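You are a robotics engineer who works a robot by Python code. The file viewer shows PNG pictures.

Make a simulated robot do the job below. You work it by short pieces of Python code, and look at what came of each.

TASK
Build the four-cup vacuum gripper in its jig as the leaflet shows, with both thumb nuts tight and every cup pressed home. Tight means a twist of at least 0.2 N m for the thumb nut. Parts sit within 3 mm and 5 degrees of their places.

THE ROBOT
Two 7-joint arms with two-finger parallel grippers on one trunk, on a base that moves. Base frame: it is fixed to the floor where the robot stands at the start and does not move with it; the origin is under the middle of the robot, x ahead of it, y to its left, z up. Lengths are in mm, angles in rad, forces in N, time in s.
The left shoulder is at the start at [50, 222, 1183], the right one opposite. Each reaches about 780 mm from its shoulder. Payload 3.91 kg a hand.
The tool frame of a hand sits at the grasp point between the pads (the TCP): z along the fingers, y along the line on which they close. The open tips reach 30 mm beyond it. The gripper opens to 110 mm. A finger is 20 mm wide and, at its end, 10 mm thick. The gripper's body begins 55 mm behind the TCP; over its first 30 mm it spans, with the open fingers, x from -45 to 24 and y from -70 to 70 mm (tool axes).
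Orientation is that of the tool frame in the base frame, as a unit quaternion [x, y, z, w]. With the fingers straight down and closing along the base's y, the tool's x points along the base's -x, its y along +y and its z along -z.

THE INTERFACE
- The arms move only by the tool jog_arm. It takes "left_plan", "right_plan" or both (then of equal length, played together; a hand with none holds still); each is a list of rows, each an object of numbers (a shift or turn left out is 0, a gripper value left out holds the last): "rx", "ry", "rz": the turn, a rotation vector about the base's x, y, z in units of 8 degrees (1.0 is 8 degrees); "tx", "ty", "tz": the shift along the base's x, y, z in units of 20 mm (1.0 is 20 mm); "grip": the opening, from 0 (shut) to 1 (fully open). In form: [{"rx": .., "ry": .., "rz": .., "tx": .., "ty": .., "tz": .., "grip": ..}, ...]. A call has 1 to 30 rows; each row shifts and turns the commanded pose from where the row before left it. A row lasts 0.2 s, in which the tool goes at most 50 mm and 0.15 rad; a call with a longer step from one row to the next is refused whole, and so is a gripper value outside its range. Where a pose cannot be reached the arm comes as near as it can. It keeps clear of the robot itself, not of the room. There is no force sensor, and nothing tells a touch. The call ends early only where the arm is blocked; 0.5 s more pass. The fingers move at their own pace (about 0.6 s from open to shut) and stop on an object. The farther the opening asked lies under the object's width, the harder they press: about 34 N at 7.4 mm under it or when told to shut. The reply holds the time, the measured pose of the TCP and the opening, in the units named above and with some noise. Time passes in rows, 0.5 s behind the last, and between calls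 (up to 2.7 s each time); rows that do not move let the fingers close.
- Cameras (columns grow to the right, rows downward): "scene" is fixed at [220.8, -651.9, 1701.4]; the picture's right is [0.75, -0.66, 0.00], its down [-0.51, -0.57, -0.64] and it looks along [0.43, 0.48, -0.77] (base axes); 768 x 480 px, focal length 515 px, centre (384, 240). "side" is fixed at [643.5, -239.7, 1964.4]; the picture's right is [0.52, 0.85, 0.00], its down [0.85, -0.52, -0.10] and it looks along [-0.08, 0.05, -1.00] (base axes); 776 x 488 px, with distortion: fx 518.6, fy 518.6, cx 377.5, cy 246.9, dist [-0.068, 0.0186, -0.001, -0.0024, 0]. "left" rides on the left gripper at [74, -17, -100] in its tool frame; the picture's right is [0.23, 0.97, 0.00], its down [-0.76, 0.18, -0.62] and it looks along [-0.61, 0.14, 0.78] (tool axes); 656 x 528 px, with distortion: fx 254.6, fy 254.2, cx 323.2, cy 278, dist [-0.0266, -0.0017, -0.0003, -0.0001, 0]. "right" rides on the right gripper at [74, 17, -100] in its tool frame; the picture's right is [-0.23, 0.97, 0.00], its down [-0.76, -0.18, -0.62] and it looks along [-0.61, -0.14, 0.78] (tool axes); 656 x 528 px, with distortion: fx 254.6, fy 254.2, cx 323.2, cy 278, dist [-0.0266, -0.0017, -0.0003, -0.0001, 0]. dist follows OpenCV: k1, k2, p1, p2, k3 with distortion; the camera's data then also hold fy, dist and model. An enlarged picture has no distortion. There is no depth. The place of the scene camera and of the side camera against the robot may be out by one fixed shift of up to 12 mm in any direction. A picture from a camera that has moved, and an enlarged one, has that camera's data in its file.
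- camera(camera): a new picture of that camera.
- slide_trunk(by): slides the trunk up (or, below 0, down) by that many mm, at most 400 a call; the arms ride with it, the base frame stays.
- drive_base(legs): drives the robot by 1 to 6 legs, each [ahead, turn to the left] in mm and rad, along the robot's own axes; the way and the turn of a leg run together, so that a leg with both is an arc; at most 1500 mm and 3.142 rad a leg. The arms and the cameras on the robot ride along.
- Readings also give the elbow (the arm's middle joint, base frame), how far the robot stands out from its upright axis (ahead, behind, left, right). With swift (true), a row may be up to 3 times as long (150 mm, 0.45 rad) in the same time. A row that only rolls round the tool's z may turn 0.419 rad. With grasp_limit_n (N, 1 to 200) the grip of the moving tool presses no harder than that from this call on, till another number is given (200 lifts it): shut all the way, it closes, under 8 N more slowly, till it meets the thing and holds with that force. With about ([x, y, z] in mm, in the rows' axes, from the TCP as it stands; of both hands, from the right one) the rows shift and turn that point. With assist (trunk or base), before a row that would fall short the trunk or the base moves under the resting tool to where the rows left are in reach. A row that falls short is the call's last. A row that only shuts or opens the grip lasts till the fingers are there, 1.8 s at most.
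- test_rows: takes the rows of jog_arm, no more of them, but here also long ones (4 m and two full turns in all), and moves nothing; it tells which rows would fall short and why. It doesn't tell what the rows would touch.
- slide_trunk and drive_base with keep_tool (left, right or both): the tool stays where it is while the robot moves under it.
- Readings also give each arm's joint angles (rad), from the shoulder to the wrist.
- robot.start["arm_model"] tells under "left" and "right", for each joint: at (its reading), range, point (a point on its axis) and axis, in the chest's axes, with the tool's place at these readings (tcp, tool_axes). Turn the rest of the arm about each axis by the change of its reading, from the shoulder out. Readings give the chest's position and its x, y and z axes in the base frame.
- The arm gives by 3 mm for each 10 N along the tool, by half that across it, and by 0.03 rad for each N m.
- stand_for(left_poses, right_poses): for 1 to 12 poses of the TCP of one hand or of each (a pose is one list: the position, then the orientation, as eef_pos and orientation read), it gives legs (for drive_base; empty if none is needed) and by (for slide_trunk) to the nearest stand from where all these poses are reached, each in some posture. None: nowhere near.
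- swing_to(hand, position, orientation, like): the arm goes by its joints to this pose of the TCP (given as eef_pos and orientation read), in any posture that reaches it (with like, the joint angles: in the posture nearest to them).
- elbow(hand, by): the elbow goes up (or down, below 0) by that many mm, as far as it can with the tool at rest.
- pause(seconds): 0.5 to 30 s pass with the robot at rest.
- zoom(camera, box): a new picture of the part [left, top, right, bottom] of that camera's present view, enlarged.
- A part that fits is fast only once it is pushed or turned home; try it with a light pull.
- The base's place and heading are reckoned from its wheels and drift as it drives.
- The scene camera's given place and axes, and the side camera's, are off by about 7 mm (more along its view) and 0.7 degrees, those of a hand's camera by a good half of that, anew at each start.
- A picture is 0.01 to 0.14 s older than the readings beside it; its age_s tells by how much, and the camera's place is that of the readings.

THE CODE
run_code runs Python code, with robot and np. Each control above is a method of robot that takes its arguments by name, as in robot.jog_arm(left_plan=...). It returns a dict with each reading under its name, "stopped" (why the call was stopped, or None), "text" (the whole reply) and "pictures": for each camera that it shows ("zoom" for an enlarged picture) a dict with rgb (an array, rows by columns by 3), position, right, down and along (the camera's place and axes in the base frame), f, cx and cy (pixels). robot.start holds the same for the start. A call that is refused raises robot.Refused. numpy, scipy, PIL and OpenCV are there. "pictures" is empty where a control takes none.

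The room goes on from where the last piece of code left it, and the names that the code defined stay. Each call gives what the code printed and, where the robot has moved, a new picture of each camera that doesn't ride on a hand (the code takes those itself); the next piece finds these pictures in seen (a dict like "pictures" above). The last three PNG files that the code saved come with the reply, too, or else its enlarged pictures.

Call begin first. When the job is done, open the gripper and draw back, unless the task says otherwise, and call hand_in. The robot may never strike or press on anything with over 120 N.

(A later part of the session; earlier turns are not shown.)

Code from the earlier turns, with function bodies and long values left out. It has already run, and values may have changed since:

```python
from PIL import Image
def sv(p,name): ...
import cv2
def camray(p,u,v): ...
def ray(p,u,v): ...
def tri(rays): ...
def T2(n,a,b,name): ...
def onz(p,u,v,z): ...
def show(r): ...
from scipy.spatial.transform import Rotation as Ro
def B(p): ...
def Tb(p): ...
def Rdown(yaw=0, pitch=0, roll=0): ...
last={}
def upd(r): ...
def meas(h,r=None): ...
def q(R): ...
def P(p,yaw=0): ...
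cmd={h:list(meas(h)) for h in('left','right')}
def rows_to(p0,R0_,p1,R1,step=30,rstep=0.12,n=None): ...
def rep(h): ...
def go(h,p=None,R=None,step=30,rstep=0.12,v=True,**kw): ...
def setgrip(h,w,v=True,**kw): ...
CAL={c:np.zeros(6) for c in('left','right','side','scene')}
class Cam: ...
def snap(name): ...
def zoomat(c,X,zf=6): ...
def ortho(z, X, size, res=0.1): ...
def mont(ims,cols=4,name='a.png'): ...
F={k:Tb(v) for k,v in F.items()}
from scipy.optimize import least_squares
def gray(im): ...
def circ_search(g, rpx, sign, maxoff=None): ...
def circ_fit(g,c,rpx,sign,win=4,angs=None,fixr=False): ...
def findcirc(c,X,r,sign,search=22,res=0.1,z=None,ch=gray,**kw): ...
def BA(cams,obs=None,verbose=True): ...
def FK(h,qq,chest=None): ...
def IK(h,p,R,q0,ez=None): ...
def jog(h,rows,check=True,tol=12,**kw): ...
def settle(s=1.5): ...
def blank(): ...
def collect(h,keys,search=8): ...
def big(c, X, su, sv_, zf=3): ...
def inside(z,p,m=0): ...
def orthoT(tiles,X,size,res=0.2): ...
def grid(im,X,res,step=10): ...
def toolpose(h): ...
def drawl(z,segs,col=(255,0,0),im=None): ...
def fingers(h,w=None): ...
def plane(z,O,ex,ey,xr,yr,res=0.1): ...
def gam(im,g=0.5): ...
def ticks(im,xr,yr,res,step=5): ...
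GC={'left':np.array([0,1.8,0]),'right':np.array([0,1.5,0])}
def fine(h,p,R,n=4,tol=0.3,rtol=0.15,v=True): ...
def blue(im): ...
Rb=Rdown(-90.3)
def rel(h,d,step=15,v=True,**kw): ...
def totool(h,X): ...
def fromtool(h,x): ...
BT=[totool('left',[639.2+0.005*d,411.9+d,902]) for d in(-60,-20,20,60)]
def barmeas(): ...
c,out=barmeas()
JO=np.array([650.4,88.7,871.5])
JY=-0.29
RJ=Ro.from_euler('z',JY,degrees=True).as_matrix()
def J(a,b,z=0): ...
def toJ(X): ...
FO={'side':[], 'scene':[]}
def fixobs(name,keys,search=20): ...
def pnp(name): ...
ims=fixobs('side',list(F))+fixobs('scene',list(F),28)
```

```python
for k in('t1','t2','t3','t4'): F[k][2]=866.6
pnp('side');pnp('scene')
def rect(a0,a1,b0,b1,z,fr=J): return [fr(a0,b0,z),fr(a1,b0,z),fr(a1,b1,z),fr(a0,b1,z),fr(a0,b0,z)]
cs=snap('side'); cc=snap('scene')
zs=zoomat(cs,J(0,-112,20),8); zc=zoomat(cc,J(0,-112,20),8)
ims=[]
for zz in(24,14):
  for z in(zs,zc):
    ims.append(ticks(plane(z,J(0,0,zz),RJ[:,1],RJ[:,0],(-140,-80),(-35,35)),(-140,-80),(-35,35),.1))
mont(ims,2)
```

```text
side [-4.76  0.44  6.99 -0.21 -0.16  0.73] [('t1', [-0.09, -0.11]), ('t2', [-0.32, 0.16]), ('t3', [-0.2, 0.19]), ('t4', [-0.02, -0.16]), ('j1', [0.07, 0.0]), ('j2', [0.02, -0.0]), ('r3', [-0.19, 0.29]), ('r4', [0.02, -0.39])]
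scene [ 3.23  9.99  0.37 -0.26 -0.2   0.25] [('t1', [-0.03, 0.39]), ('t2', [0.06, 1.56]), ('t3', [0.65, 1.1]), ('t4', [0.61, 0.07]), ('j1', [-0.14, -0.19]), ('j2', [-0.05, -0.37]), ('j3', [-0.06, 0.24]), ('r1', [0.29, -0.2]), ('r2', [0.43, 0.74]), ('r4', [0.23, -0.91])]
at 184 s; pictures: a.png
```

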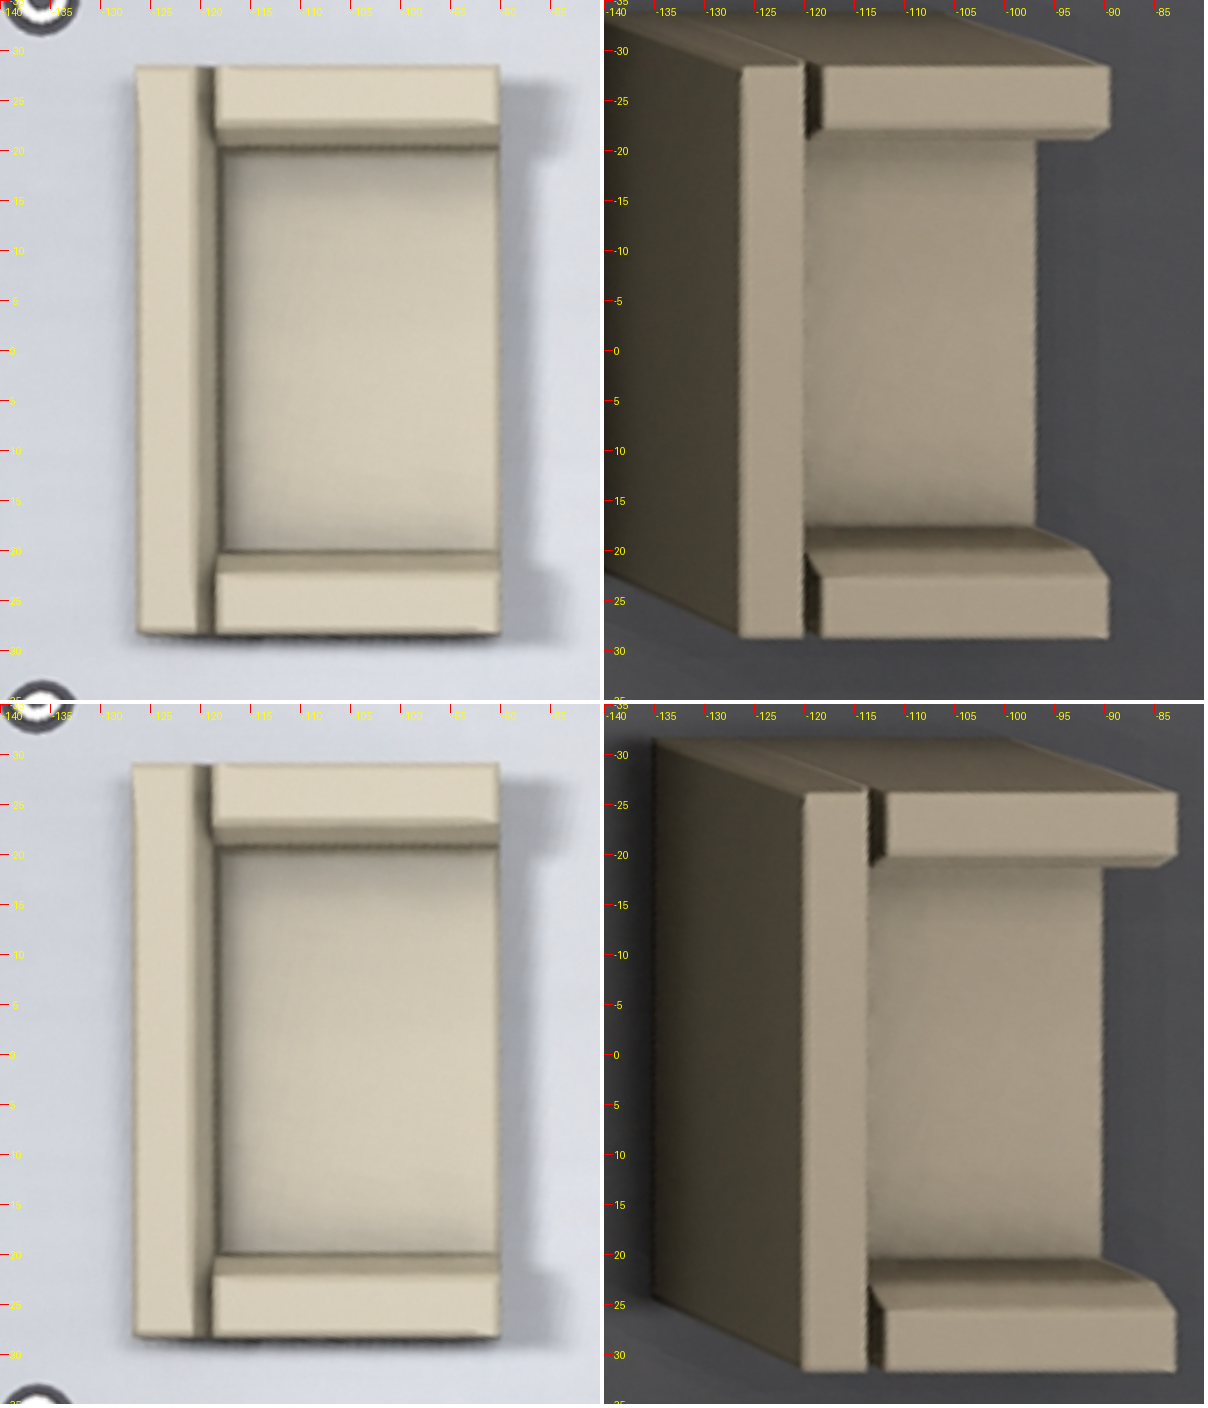

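```python
go('left',[647.5,88.5,965],Rb,step=20,v=False)
go('left',[647.5,88.5,937],Rb,step=8); settle(1.5); print(rep('left'))
def ends(zz,half=118,cams=('side','scene'),bs=(-1,1),name='a.png',res=.125):
    ims=[]
    for cn in cams:
        c=snap(cn)
        for s in bs:
            z=zoomat(c,J(0,s*105,zz),7); yr=(s*105-35,s*105+35)
            im=plane(z,J(0,0,zz),RJ[:,1],RJ[:,0],yr,(-32,32),res)
            pts=np.array([[s*80,-20],[s*half,-20],[s*half,20],[s*80,20]]); px=(pts-[yr[0],-32])/res
            im=im.copy(); cv2.polylines(im,[np.round(px*16).astype(np.int32)],False,(255,0,0),1,cv2.LINE_AA,4)
            ims.append(ticks(im,yr,(-32,32),res))
    mont(ims,2,name)
zt=toolpose('left')[0][2]-11.4-JO[2]; print(zt); ends(zt)
```

```text
left T[650.28  88.27 935.4 ] err[ 2.78 -0.23 -1.6 ] rerr[ 0.07  0.09 -0.17] w=39.7 q=[1.503, -0.08, -1.681, 1.141, 1.55, -1.449, -0.344] t=186.6
left T[648.33  87.2  935.8 ] err[ 0.83 -1.3  -1.2 ] rerr[-0.09  0.07 -0.24] w=39.7 q=[1.503, -0.079, -1.681, 1.145, 1.552, -1.447, -0.342] t=188.1
52.899999999999864
at 188 s; pictures: scene, side, a.png
```

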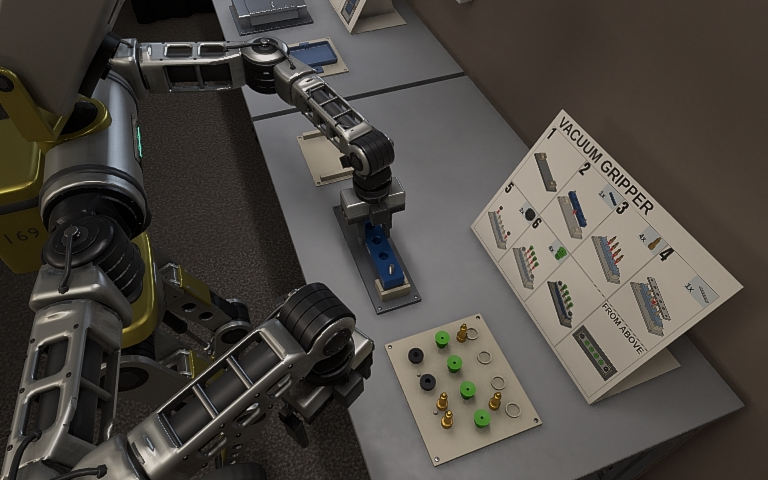

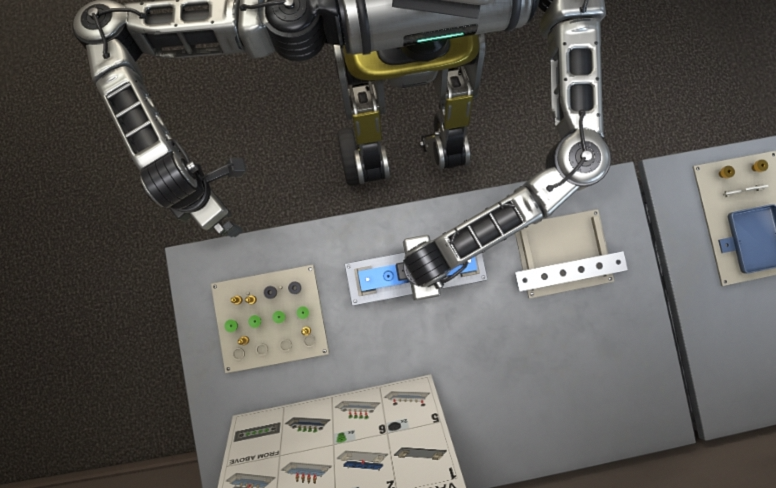

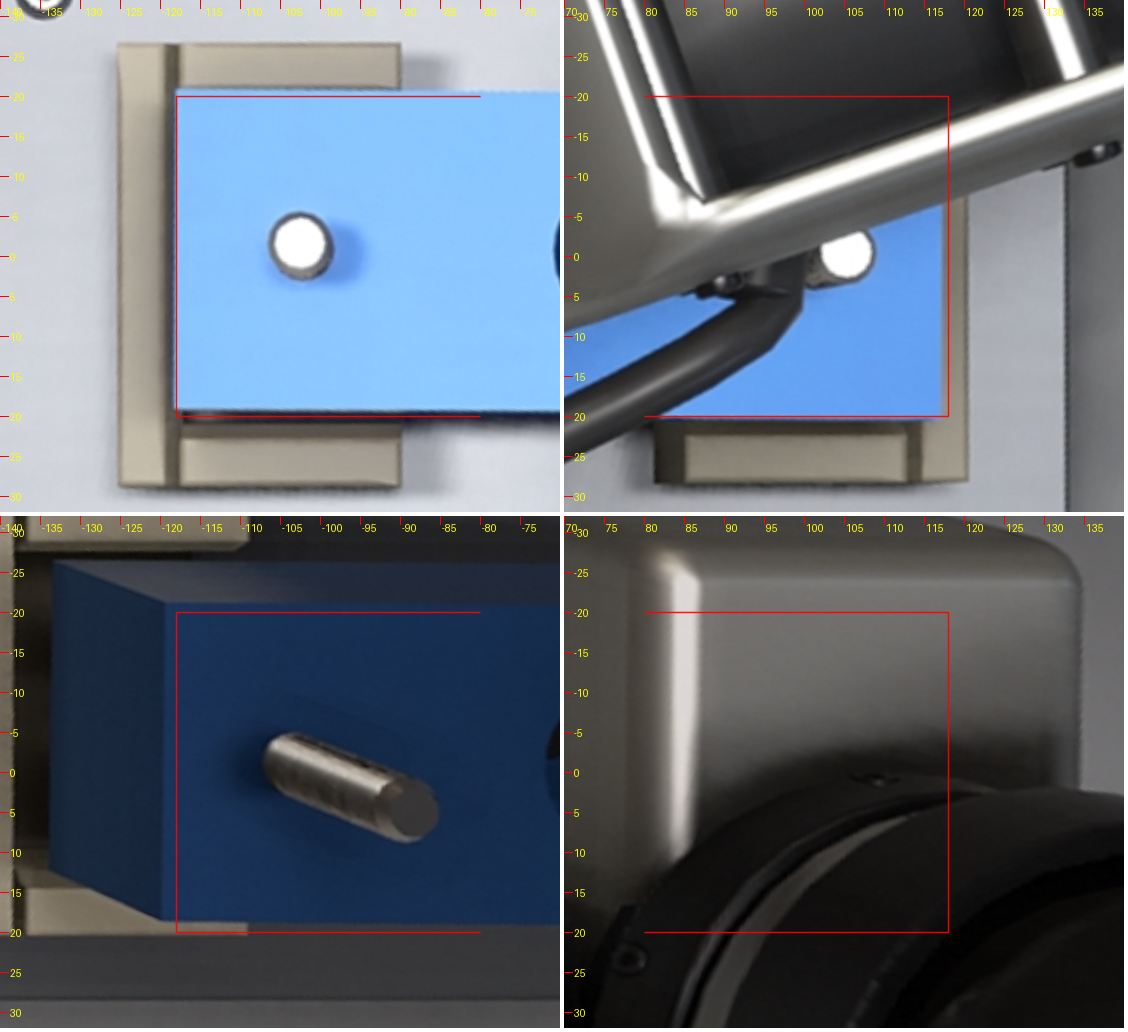

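```python
def turn(h,deg,axis=(0,0,1),v=False,**kw):
    R1=Ro.from_rotvec(np.radians(deg)*B(axis)).as_matrix()@cmd[h][1]
    jog(h,rows_to(cmd[h][0],cmd[h][1],cmd[h][0],R1),**kw)
    if v: print(rep(h))
turn('left',0.3); rel('left',[0.3,0.4,-4],2)
for i in range(4): rel('left',[0,0,-3],1.5)
settle(1); print(rep('left'))
zt=35.6; ends(zt)
```

```text
left T[649.63  87.17 932.2 ] err[ 1.83 -1.73 -0.8 ] rerr[-0.16 -0.03  0.03] w=39.7 q=[1.496, -0.08, -1.682, 1.138, 1.548, -1.443, -0.339] t=189.2
left T[648.8   85.99 927.3 ] err[ 1.   -2.91 -2.7 ] rerr[-0.16 -0.03  0.03] w=39.7 q=[1.491, -0.084, -1.686, 1.134, 1.543, -1.436, -0.339] t=189.9
left T[650.12  87.57 925.6 ] err[ 2.32 -1.33 -1.4 ] rerr[-0.16 -0.03  0.03] w=39.7 q=[1.484, -0.082, -1.688, 1.133, 1.539, -1.433, -0.34] t=190.7
left T[649.22  86.58 923.1 ] err[ 1.42 -2.32 -0.9 ] rerr[-0.19  0.13  0.03] w=39.7 q=[1.48, -0.084, -1.689, 1.129, 1.538, -1.429, -0.342] t=191.4
left T[648.2   87.26 919.5 ] err[ 0.4  -1.64 -1.5 ] rerr[-0.25  0.04  0.1 ] w=39.7 q=[1.473, -0.082, -1.693, 1.133, 1.531, -1.424, -0.339] t=192.0
left T[648.3  87.3 919.6] err[ 0.5 -1.6 -1.4] rerr[-0.25  0.04  0.03] w=39.7 q=[1.473, -0.082, -1.693, 1.133, 1.532, -1.424, -0.34] t=193.0
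at 193 s; pictures: scene, side, a.png
```

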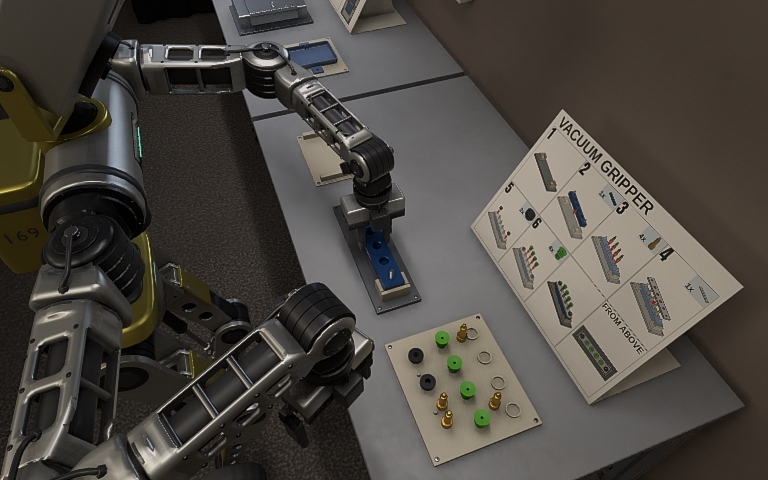

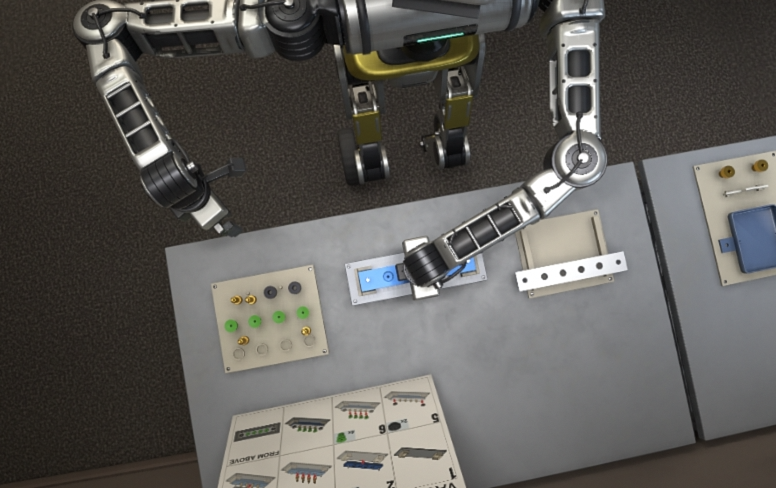

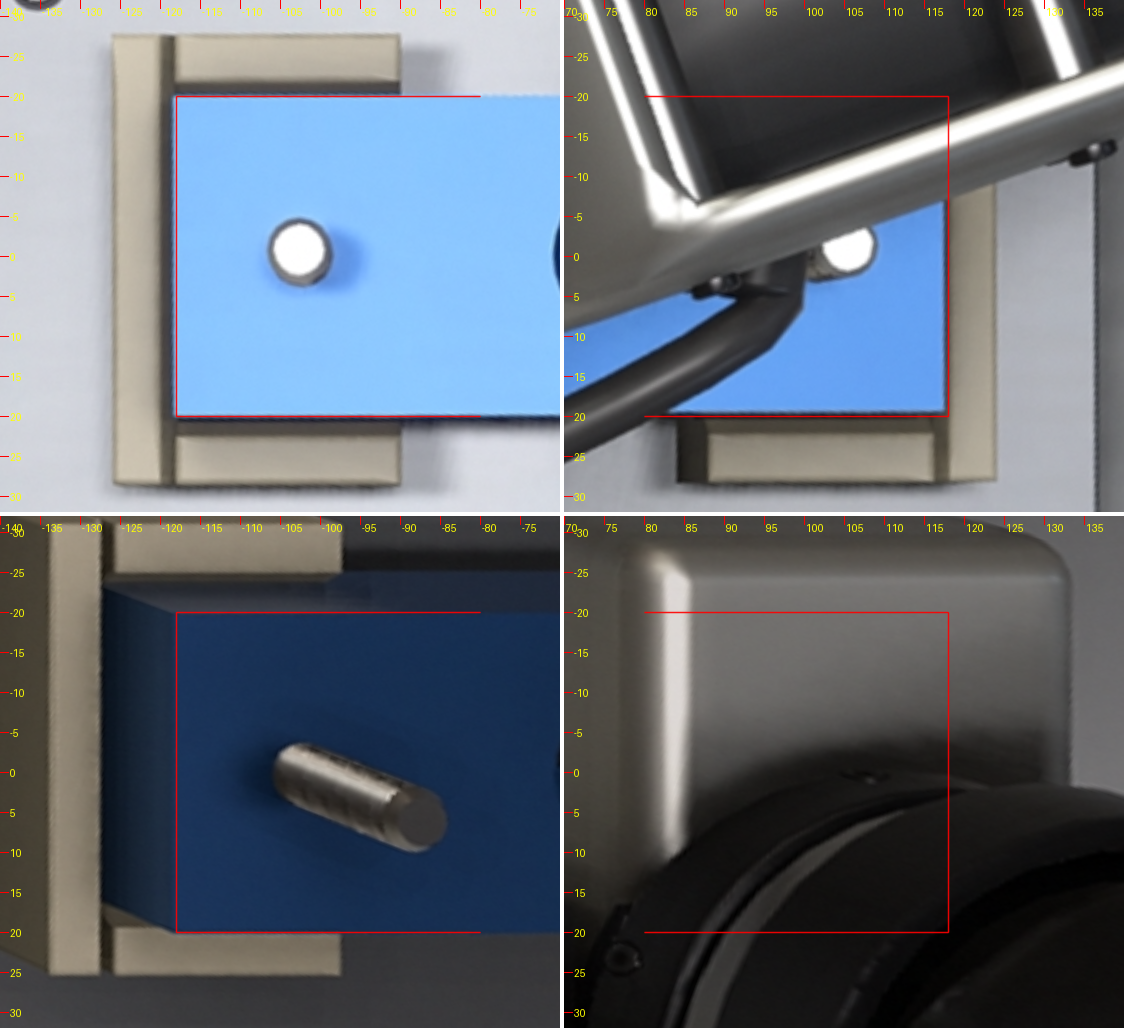

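```python
rel('left',[0,0,-1.5],1.5)
setgrip('left',54); rel('left',[0,0,20],7); rel('left',[0,0,60],20)
go('left',[705,408,1000],Rdown(-90.3)); settle(1)
ends(35.6)
```

```text
left T[648.33  87.2  919.5 ] err[ 0.53 -1.7   0.  ] rerr[-0.25  0.04  0.03] w=39.7 q=[1.473, -0.084, -1.693, 1.131, 1.531, -1.424, -0.34] t=193.4
left T[650.32  87.32 917.8 ] err[ 2.52 -1.58 -1.7 ] rerr[-0.22 -0.12  0.03] w=53.7 q=[1.47, -0.084, -1.695, 1.129, 1.527, -1.421, -0.34] t=194.1
left T[649.35  87.91 937.4 ] err[ 1.55 -0.99 -2.1 ] rerr[-0.22 -0.12  0.03] w=53.7 q=[1.501, -0.073, -1.667, 1.152, 1.543, -1.456, -0.332] t=195.2
left T[648.96  88.09 998.2 ] err[ 1.16 -0.81 -1.3 ] rerr[-0.22 -0.12  0.03] w=53.7 q=[1.621, -0.066, -1.625, 1.171, 1.639, -1.534, -0.328] t=196.8
left T[707.02 406.02 999.2 ] err[ 2.02 -1.98 -0.8 ] rerr[-0.04 -0.25 -0.33] w=53.7 q=[1.604, 0.742, -1.613, 1.457, 1.593, -1.553, -0.857] t=199.7
at 201 s; pictures: scene, side, a.png
```

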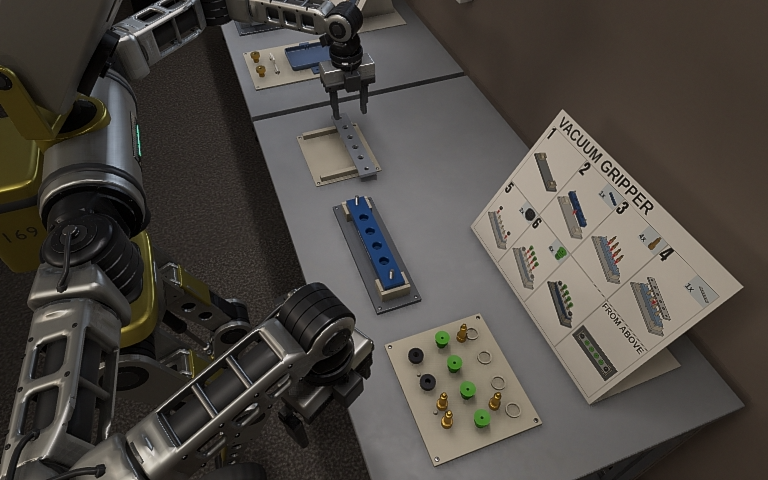

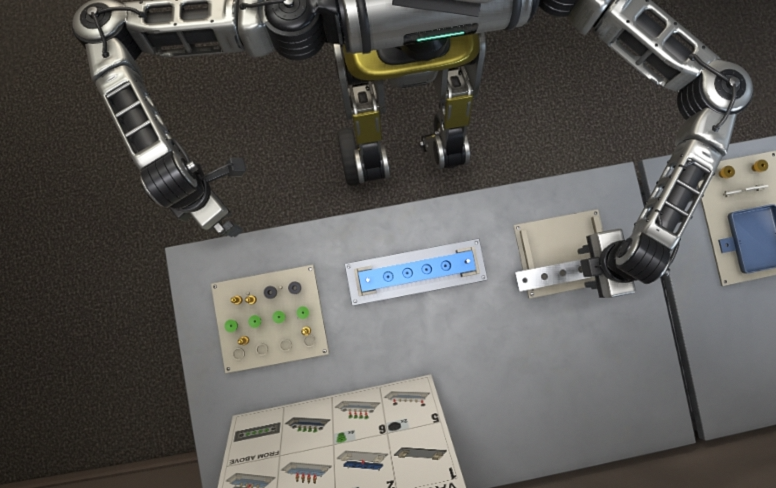

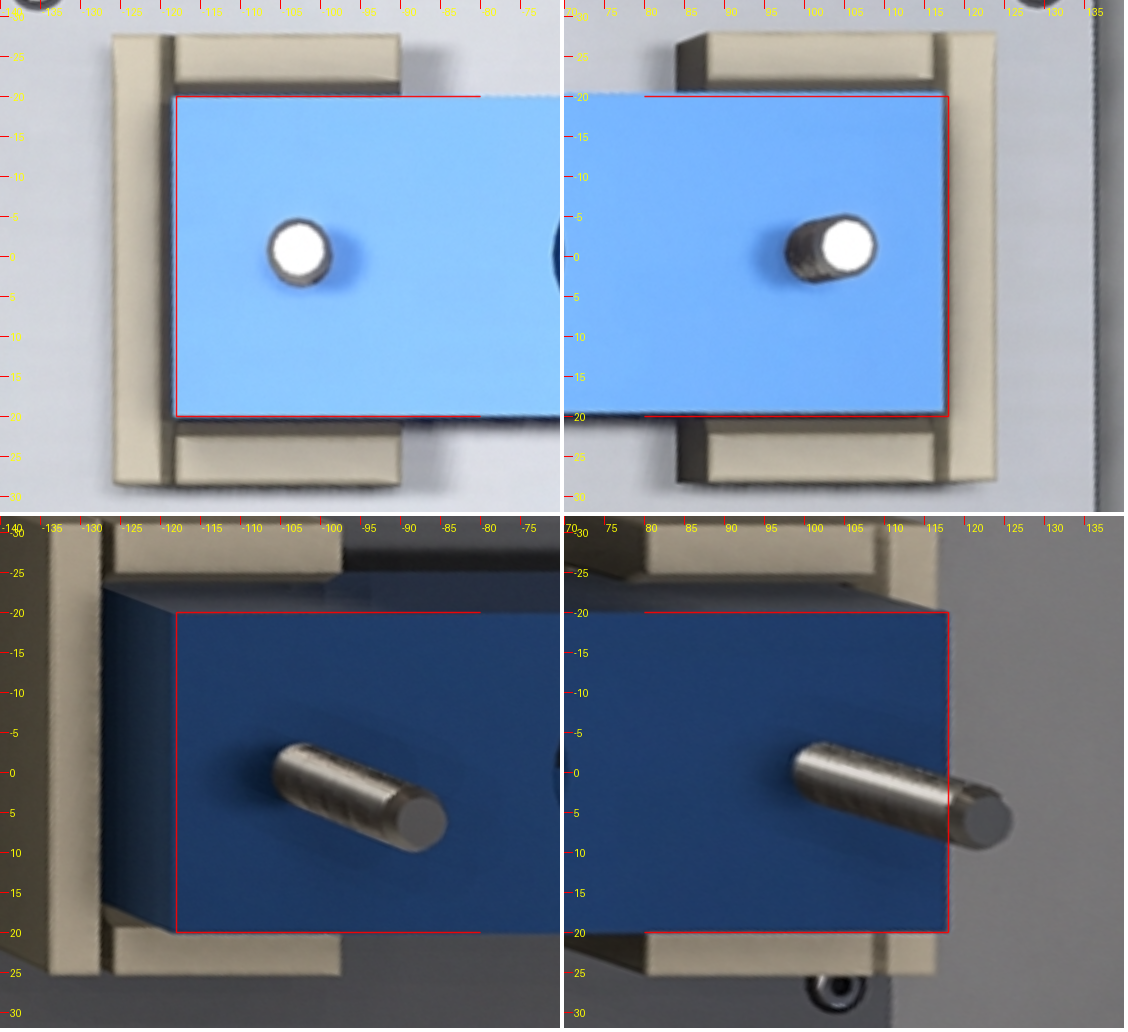

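```python
fixobs('side',['j3','j4','r1'],3); fixobs('scene',['j4'],3)
# joint adjustment of tray/rack screws with the two fixed cameras, jig fixed
ks=['t1','t2','t3','t4','r1','r2','r3','r4']; F0={k:F[k].copy() for k in F}
def res(x):
    Fx=dict(F0); 
    for i,k in enumerate(ks): Fx[k]=np.r_[x[13+2*i:15+2*i],x[12]]
    out=[]
    for n,name in enumerate(('side','scene')):
        c=x[6*n:6*n+6]*[1,1,1,.01,.01,.01]
        for o in FO[name]: out+=list((o['cam'].proj(Fx[o['k']],c)-o['px'])/o['cam'].f*1000/0.1)
        out+=list(x[6*n:6*n+3]/12)+list(x[6*n+3:6*n+6]/1.2)
    for k in ks: out+=list((Fx[k]-F0[k])/1.0)
    return np.array(out)
x0=np.r_[CAL['side']/[1,1,1,.01,.01,.01],CAL['scene']/[1,1,1,.01,.01,.01],866.5,np.concatenate([F[k][:2] for k in ks])]
s=least_squares(res,x0); print(s.x,np.abs(s.fun).max())
CAL['side']=s.x[:6]*[1,1,1,.01,.01,.01];CAL['scene']=s.x[6:12]*[1,1,1,.01,.01,.01]
for i,k in enumerate(ks): F[k]=np.r_[s.x[13+2*i:15+2*i],s.x[12]]
ZT=s.x[12]
cs=snap('side');cc=snap('scene')
ts=big(cs,[690,-232,ZT+10],180,210,6); 
im=grid(orthoT(ts,[690,-232,ZT+12],(190,220),0.2),[690,-232,ZT+12],.2); Image.fromarray(im).save('a.png')
ims=[zoomat(cc,X,10).rgb for X in([641,-273,890],[638,-192,875],[690,-160,880],[725,-290,885])]; mont([gam(i,.7) for i in ims],2,'b.png')
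```

```text
side j3 [-0.33 -0.5   0.  ] 3.9 0.55
side j4 [-0.34 -0.28  0.  ] 3.88 0.54
side r1 [ 0.23 -0.56  0.  ] 3.86 0.59
[  -4.14    4.73    6.53    0.18   -0.19    0.81    1.6    16.24    2.31    0.34   -0.04    0.07  867.79  601.34 -333.04  602.42 -128.78  776.59 -129.62
  775.42 -333.87  599.51  320.88  600.37  495.19  744.    493.65  743.25  320.2 ] 3.9552290381826736
at 201 s; pictures: a.png, b.png
```

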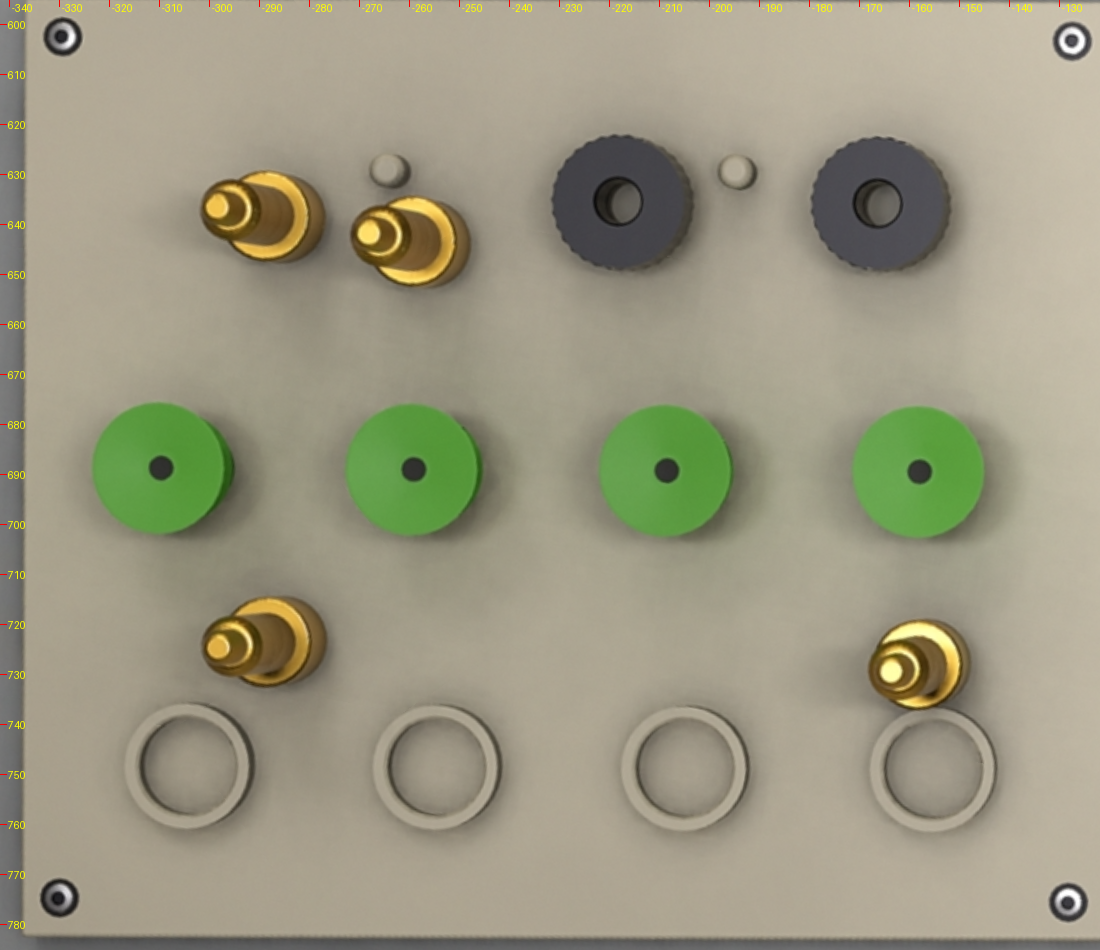

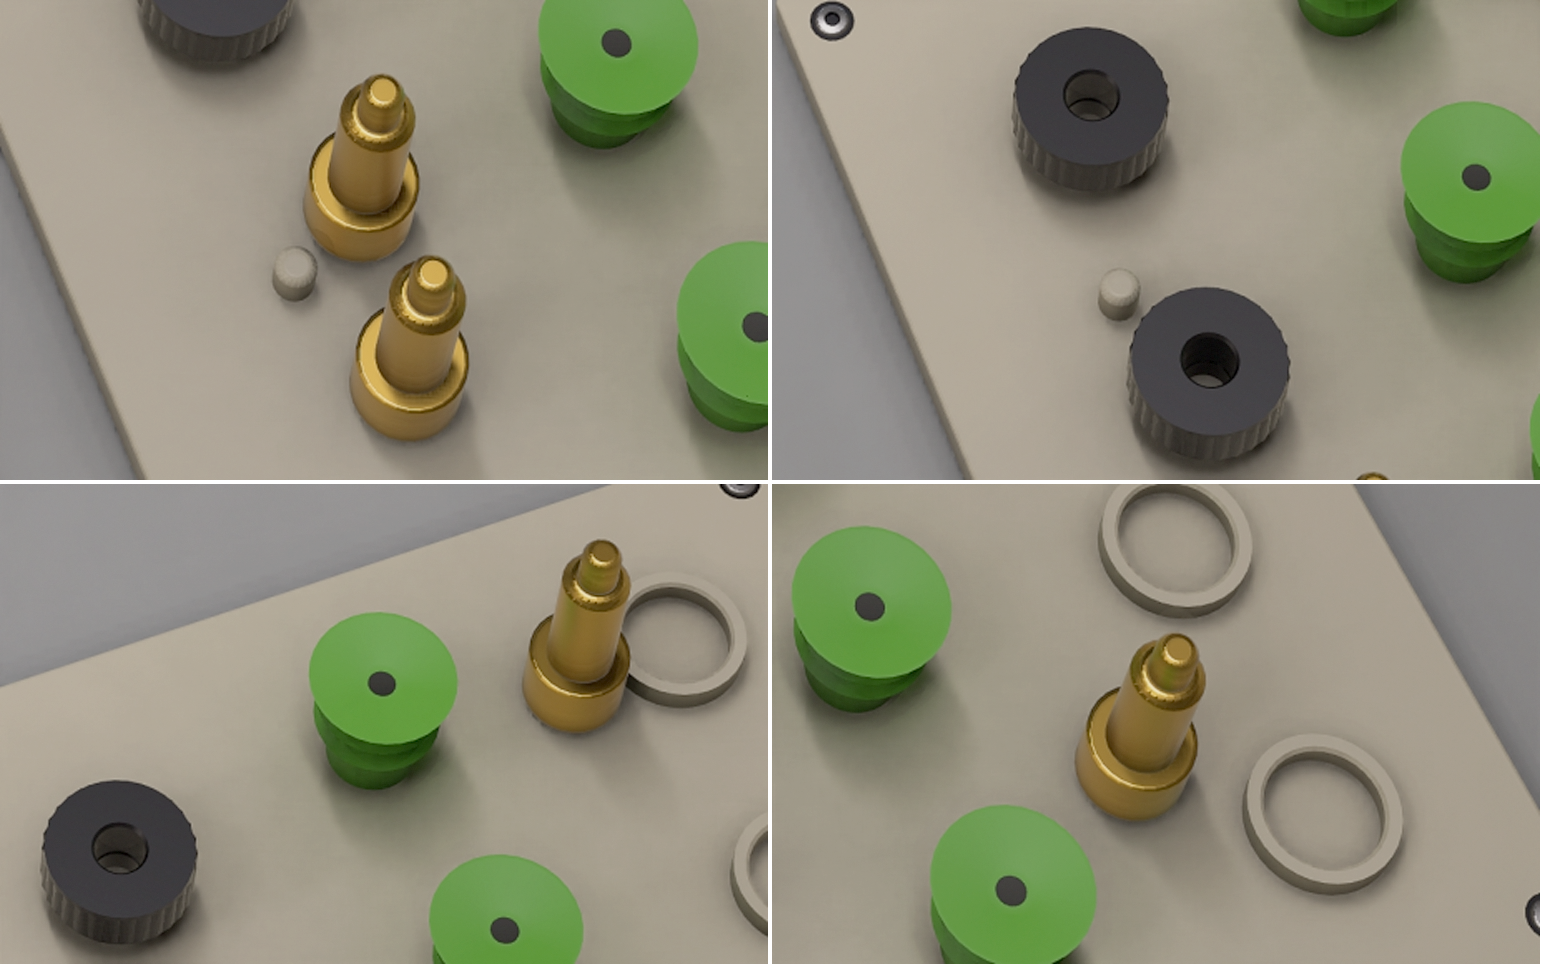

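```python
def tri2(X,r,sign,search=4,cams=None,ch=gray,it=2,**kw):
    cams=cams or [snap('side'),snap('scene')]; X=np.array(X,float)
    zs=[zoomat(c,X,8) for c in cams]
    for i in range(it):
        os_=[findcirc(None,X,r,sg,search if i==0 else 1.5,z=z,ch=ch,**kw) for z,sg in zip(zs,sign if np.ndim(sign) else [sign]*len(zs))]
        X,e=tri([o['cam'].ray(*o['px']) for o in os_])
    return X,os_,e
cams=[cs,cc]; ims=[]
def green(im): return im[...,1].astype(np.float32)
ST=[];CU=[];NU=[]
for g in([637.5,-288,914],[643,-259,914],[723.2,-287.5,914],[728,-158,914]):
    X,o,e=tri2(g,2.3,-1,2.5,cams); ST.append(X); print('stem',X,e[0].round(2),[round(a['r'],2) for a in o]); ims+=[a['im'] for a in o]
for g in([688.5,-307,890],[689,-257,890],[689.2,-207,890],[689.5,-157,890]):
    X,o,e=tri2(g,2.4,1,4,cams); CU.append(X); print('cup',X,e[0].round(2),[round(a['r'],2) for a in o]); ims+=[a['im'] for a in o]
for g in([635.5,-218,884],[636,-166,884]):
    X,o,e=tri2(g,4.8,1,3,cams); NU.append(X); print('nut',X,e[0].round(2),[round(a['r'],2) for a in o]); ims+=[a['im'] for a in o]
mont(ims,8)
def circ(X,r,n=48): return [np.array(X)+[r*np.cos(a),r*np.sin(a),0] for a in np.linspace(0,2*np.pi,n)]
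z=zoomat(cc,ST[2]-[0,0,22],12); X=ST[2]
im=drawl(z,[circ([X[0],X[1],ZT+h_],r_) for h_,r_ in((0,9),(12,9),(12,6),(38,6),(46,2.3))])
z2=zoomat(cc,CU[0]-[0,0,10],12); X=CU[0]
im2=drawl(z2,[circ([X[0],X[1],ZT+h_],r_) for h_,r_ in((0,8),(26,13))],im=gam(z2.rgb,.6))
mont([im,im2],2,'b.png')
```

```text
stem [ 638.08 -288.57  915.15] 0.15 [np.float64(2.12), np.float64(2.35)]
stem [ 643.29 -259.32  915.61] 0.01 [np.float64(2.11), np.float64(2.08)]
stem [ 723.32 -288.5   915.49] 0.11 [np.float64(2.27), np.float64(2.14)]
stem [ 727.99 -158.34  915.92] 0.08 [np.float64(2.08), np.float64(2.17)]
cup [ 688.6  -306.46  891.23] 0.03 [np.float64(2.43), np.float64(2.45)]
cup [ 688.85 -256.38  891.37] 0.01 [np.float64(2.43), np.float64(2.45)]
cup [ 689.05 -206.4   891.7 ] 0.01 [np.float64(2.43), np.float64(2.45)]
cup [ 689.28 -156.35  891.9 ] 0.04 [np.float64(2.43), np.float64(2.44)]
nut [ 635.63 -217.56  883.79] 0.02 [np.float64(4.96), np.float64(4.98)]
nut [ 636.06 -165.86  883.96] 0.04 [np.float64(4.96), np.float64(4.98)]
at 201 s; pictures: a.png, b.png
```

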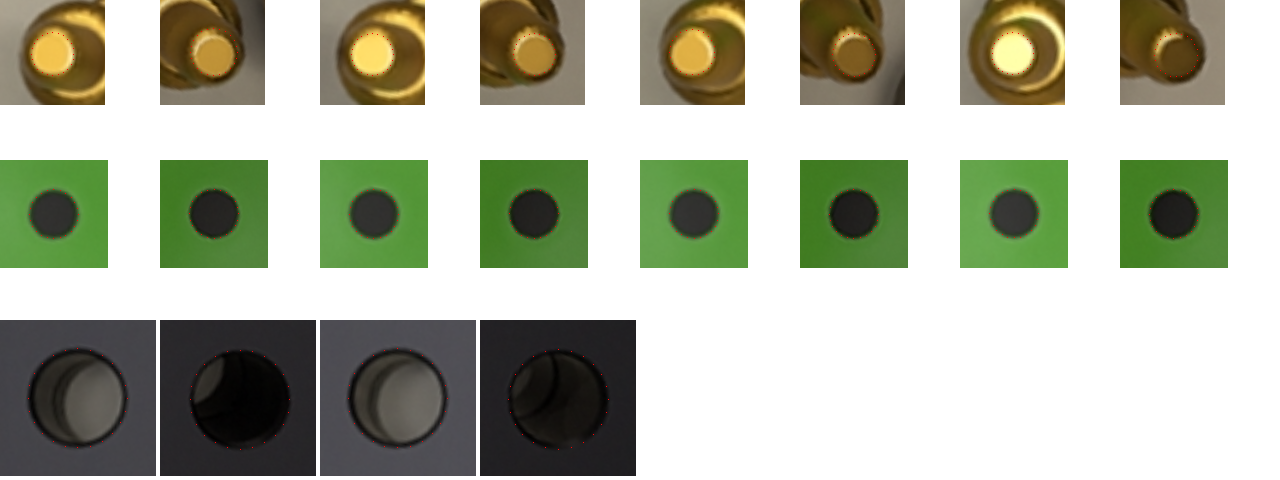

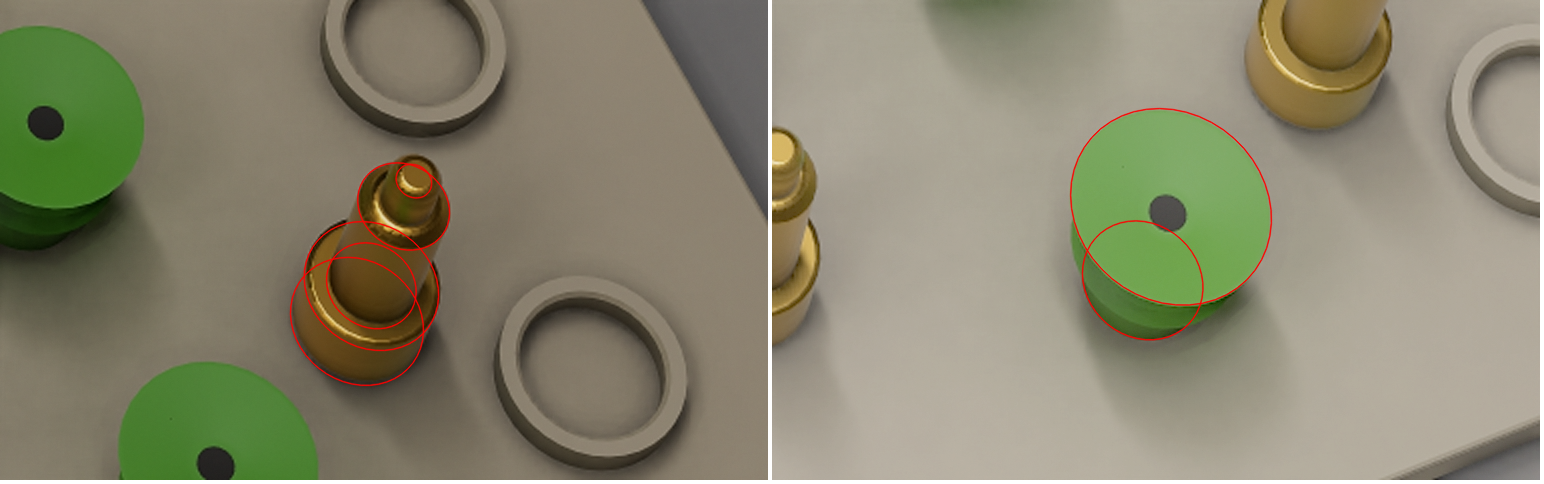

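```python
MK={k:(F[k],3.9,1,gray) for k in F}
for i,X in enumerate(CU): MK['c%d'%i]=(X,2.44,1,gray)
for i,X in enumerate(NU): MK['n%d'%i]=(X,4.97,1,gray)
def locate(h,keys,c=None,v=True,search=3.5,rot=False):
    c=c or snap(h); ob=[]
    for k in keys:
        X,r,sg,ch=MK[k]; p,R=c.pose()
        if ((X-p)@R)[2]<50 or np.linalg.norm(X-p)>330: continue
        u,v_=c.proj(X)
        if not(12<u<644 and 8<v_<335): continue
        o=findcirc(c,X,r,sg,search,ch=ch)
        if o and o['s']>0.45 and o['fr']>0.7 and abs(o['r']-r)<0.06*r+.05: o['k']=k; ob.append(o)
    if not ob: print('no marks'); return None,c
    p0=c.pose()[0]
    def res(x):
        out=[]
        for o in ob:
            p,d=o['cam'].ray(*o['px']); d=Ro.from_rotvec(x[3:]*.01).apply(d); out+=list(np.cross(MK[o['k']][0]-p-x[:3],d)/0.1)
        return np.r_[out,x[:3]/[2,2,1.0],x[3:]/0.25]
    s=least_squares(res,np.zeros(6),loss='soft_l1',f_scale=2); x=s.x
    dR=Ro.from_rotvec(x[3:]*.01).as_matrix()
    pt,Rt=toolpose(h); pt2=p0+x[:3]+dR@(pt-p0); Rt2=dR@Rt
    # corrected camera
    c2=Cam.__new__(Cam); c2.__dict__=dict(c.__dict__); c2.p0=p0+x[:3]+dR@(c.p0-p0); c2.R0=dR@c.R0
    TP[h]=(pt2,Rt2,c2.p0,c2.R0)
    if v: print('loc',[o['k'] for o in ob],'TCP',pt2,'corr',pt2-pt,np.degrees(x[3:]*.01),'true-cmd',pt2-Tb(cmd[h][0]),'res',(np.abs(s.fun[:-6]).max()*.1).round(2))
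    return pt2,c2
TP={}
def zc_(c,X,zf=6):
    z=zoomat(c,X,zf); z.p0=c.p0; z.R0=c.R0; return z
TK=['t1','t2','t3','t4','c0','c1','c2','c3','n0','n1']
setgrip('right',26,v=False)
go('right',[600,-259,1000],Rdown(-90),v=False)
go('right',[641.8,-259.3,965],Rdown(-90),step=15); settle(1); locate('right',TK)
for d in([0,0,0],[.5,0,0],[.5,0,0],[-.5,0,0],[-.5,0,0],[0,.5,0],[0,.5,0],[0,-1,0],[0,0,-1],[0,0,1]):
    rel('right',d,v=False); print(d,end=' '); p,c=locate('right',TK)
sv({'rgb':c.rgb},'a.png')
```

```text
right T[ 640.07 -257.27  964.8 ] err[-1.73  2.03 -0.2 ] rerr[ 0.22  0.12 -0.22] w=25.7 q=[1.442, 1.21, -1.494, 1.501, -1.607, 1.529, -1.286] t=204.2
loc ['c0', 'c1', 'c2', 'n0', 'n1'] TCP [ 639.35 -259.08  960.65] corr [-1.11 -0.24 -3.45] [0.21 0.08 0.03] true-cmd [-2.45  0.22 -4.35] res 0.09
[0, 0, 0] loc ['c0', 'c1', 'c2', 'n0', 'n1'] TCP [ 639.35 -259.12  960.65] corr [-1.1  -0.28 -3.45] [0.21 0.08 0.03] true-cmd [-2.45  0.18 -4.35] res 0.09
[0.5, 0, 0] loc ['c0', 'c1', 'c2', 'n0', 'n1'] TCP [ 639.21 -259.07  960.73] corr [-1.15 -0.2  -3.37] [0.21 0.07 0.03] true-cmd [-3.09  0.23 -4.27] res 0.09
[0.5, 0, 0] loc ['t4', 'c0', 'c1', 'c2', 'n0', 'n1'] TCP [ 640.08 -259.33  962.5 ] corr [-0.99  0.56 -2.1 ] [ 0.11 -0.01  0.06] true-cmd [-2.72 -0.03 -2.5 ] res 0.09
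[-0.5, 0, 0] loc ['t4', 'c0', 'c1', 'c2', 'n0', 'n1'] TCP [ 640.14 -259.34  962.59] corr [-0.93  0.55 -2.11] [ 0.11 -0.    0.07] true-cmd [-2.16 -0.04 -2.41] res 0.08
[-0.5, 0, 0] loc ['t4', 'c0', 'c1', 'c2', 'n0', 'n1'] TCP [ 640.21 -259.17  962.6 ] corr [-0.91  0.59 -2.1 ] [ 0.11 -0.    0.07] true-cmd [-1.59  0.13 -2.4 ] res 0.09
[0, 0.5, 0] loc ['c0', 'c1', 'c2', 'n0', 'n1'] TCP [ 637.65 -258.09  962.08] corr [-2.43  0.89 -2.12] [ 0.19  0.07 -0.05] true-cmd [-4.15  0.71 -2.92] res 0.07
[0, 0.5, 0] loc ['t4', 'c0', 'c1', 'c2', 'n0', 'n1'] TCP [ 638.87 -259.37  960.57] corr [-1.94 -0.99 -2.53] [ 0.1  -0.02 -0.06] true-cmd [-2.93 -1.07 -4.43] res 0.11
[0, -1, 0] loc ['c0', 'c1', 'c2', 'n0', 'n1'] TCP [ 638.17 -257.88  962.35] corr [-1.34  0.46 -2.55] [ 0.19  0.06 -0.03] true-cmd [-3.63  1.42 -2.65] res 0.09
[0, 0, -1] loc ['c0', 'c1', 'c2', 'n0', 'n1'] TCP [ 639.38 -257.71  960.65] corr [-0.43  0.84 -3.05] [ 0.23  0.06 -0.03] true-cmd [-2.42  1.59 -3.35] res 0.08
[0, 0, 1] loc ['c0', 'c1', 'c2', 'n0', 'n1'] TCP [ 637.14 -258.4   960.48] corr [-1.96  0.53 -3.42] [0.19 0.07 0.02] true-cmd [-4.66  0.9  -4.52] res 0.08
at 209 s; pictures: scene, side, a.png
```

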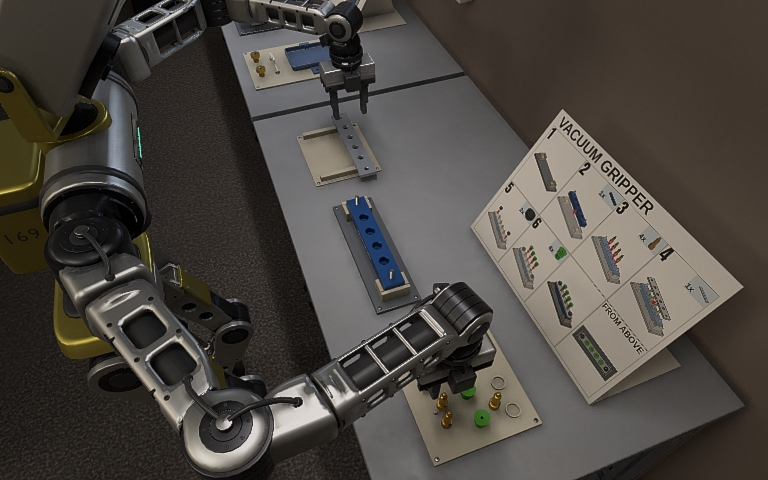

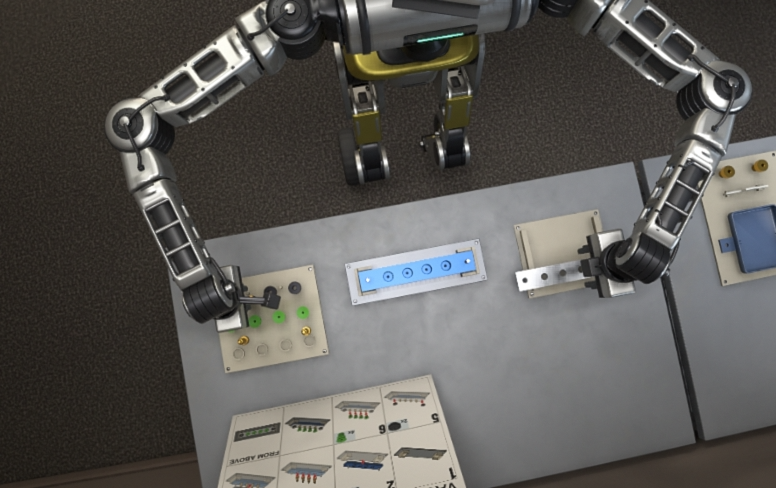

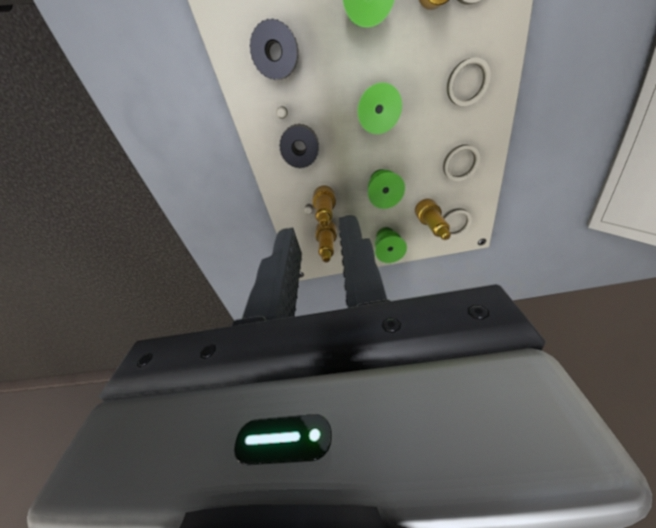

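```python
c=snap('right'); pt,Rt=toolpose('right')
CAL['right'][:3]+=c.R0.T@(Rt@np.array([0,-1.5,2.2])); GC['right']=np.zeros(3); print(CAL['right'])
def lg():
    p,c=locate('right',TK,v=False); print('true-cmd',p-Tb(cmd['right'][0]),'rep-cmd',Tb(meas('right')[0]-cmd['right'][0]),'chest',Tb(last['chest position']),np.array(last['chest axes'])[2][:2]*1000,last['right_joint angles'])
lg()
for i in range(3): settle(0.5); lg()
print('zero rows')
for i in range(3): jog('right',[{}]); lg()
print('2mm up')
for i in range(6): rel('right',[0,0,2],v=False); lg()
print('2mm down')
for i in range(6): rel('right',[0,0,-2],v=False); lg()
blank()
```

```text
[ 1.12  1.83 -5.72 -0.01 -0.   -0.  ]
true-cmd [-3.25  0.97 -2.38] rep-cmd [-2.7   0.37 -1.1 ] chest [ 189.95  175.29 1181.9 ] [0. 0.] [1.442, 1.211, -1.491, 1.503, -1.609, 1.527, -1.286]
true-cmd [-3.22  0.96 -2.13] rep-cmd [-2.67  0.28 -1.  ] chest [ 189.95  175.29 1181.9 ] [0. 0.] [1.442, 1.211, -1.491, 1.503, -1.609, 1.527, -1.286]
true-cmd [-3.39  0.92 -2.15] rep-cmd [-2.76  0.24 -1.  ] chest [ 189.95  175.29 1181.9 ] [0. 0.] [1.442, 1.211, -1.491, 1.503, -1.609, 1.527, -1.286]
true-cmd [-3.39  0.93 -2.08] rep-cmd [-2.76  0.24 -1.  ] chest [ 189.95  175.29 1181.9 ] [0. 0.] [1.442, 1.211, -1.491, 1.503, -1.609, 1.527, -1.286]
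zero rows
true-cmd [-3.34  0.87 -2.1 ] rep-cmd [-2.76  0.24 -1.  ] chest [ 189.95  175.29 1181.9 ] [0. 0.] [1.442, 1.211, -1.491, 1.503, -1.609, 1.527, -1.286]
true-cmd [-3.33  0.89 -2.1 ] rep-cmd [-2.76  0.24 -1.  ] chest [ 189.95  175.29 1181.9 ] [0. 0.] [1.442, 1.211, -1.491, 1.503, -1.609, 1.527, -1.286]
true-cmd [-3.32  0.9  -2.19] rep-cmd [-2.76  0.24 -1.  ] chest [ 189.95  175.29 1181.9 ] [0. 0.] [1.442, 1.211, -1.491, 1.503, -1.609, 1.527, -1.286]
2mm up
true-cmd [-1.97  1.06 -2.25] rep-cmd [-1.51  0.61 -1.  ] chest [ 189.95  175.29 1181.9 ] [0. 0.] [1.445, 1.213, -1.489, 1.504, -1.609, 1.532, -1.286]
true-cmd [-2.21  0.17 -2.  ] rep-cmd [-2.47  1.43 -1.5 ] chest [ 189.95  175.29 1181.9 ] [0. 0.] [1.447, 1.213, -1.487, 1.504, -1.607, 1.538, -1.286]
true-cmd [-3.26  0.69 -2.29] rep-cmd [-2.9  -0.24 -1.7 ] chest [ 192.07  173.1  1186.8 ] [ 0.1 -0.1] [1.447, 1.213, -1.496, 1.503, -1.607, 1.529, -1.286]
true-cmd [-0.7   0.89 -1.42] rep-cmd [-1.2   0.63 -0.9 ] chest [ 191.94  173.16 1186.8 ] [0. 0.] [1.45, 1.21, -1.492, 1.501, -1.606, 1.536, -1.288]
true-cmd [-0.1   1.12 -2.58] rep-cmd [-1.66  0.99 -2.  ] chest [ 191.94  173.16 1186.8 ] [0. 0.] [1.454, 1.211, -1.491, 1.503, -1.606, 1.541, -1.288]
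true-cmd [-1.19 -0.58 -3.2 ] rep-cmd [-0.41 -0.03 -2.2 ] chest [ 191.94  173.16 1186.8 ] [0. 0.] [1.457, 1.211, -1.489, 1.503, -1.606, 1.546, -1.288]
2mm down
true-cmd [-0.55 -0.27 -2.18] rep-cmd [-0.46 -0.16 -1.  ] chest [ 191.98  173.07 1186.8 ] [0. 0.] [1.454, 1.211, -1.489, 1.503, -1.606, 1.541, -1.288]
true-cmd [-0.43  1.43  1.39] rep-cmd [-0.49  1.01  0.9 ] chest [ 191.94  173.16 1186.8 ] [0. 0.] [1.45, 1.211, -1.491, 1.501, -1.607, 1.538, -1.288]
true-cmd [-1.76 -0.24  0.44] rep-cmd [-2.08 -0.14  0.1 ] chest [ 191.98  173.07 1186.8 ] [0. 0.] [1.447, 1.211, -1.492, 1.501, -1.607, 1.532, -1.288]
true-cmd [ 0.34  1.16 -1.45] rep-cmd [-0.4   0.51 -0.2 ] chest [ 191.98  173.07 1186.8 ] [0. 0.] [1.442, 1.21, -1.492, 1.499, -1.609, 1.527, -1.288]
true-cmd [-2.47  0.73  0.54] rep-cmd [-2.32 -0.34 -0.6 ] chest [ 191.94  173.16 1186.8 ] [0. 0.] [1.438, 1.21, -1.494, 1.499, -1.609, 1.524, -1.288]
true-cmd [-2.68  1.86 -2.58] rep-cmd [-2.3   0.42 -1.8 ] chest [ 191.98  173.07 1186.8 ] [0. 0.] [1.433, 1.21, -1.496, 1.499, -1.611, 1.517, -1.288]
at 218 s; pictures: scene, side, z.png
```

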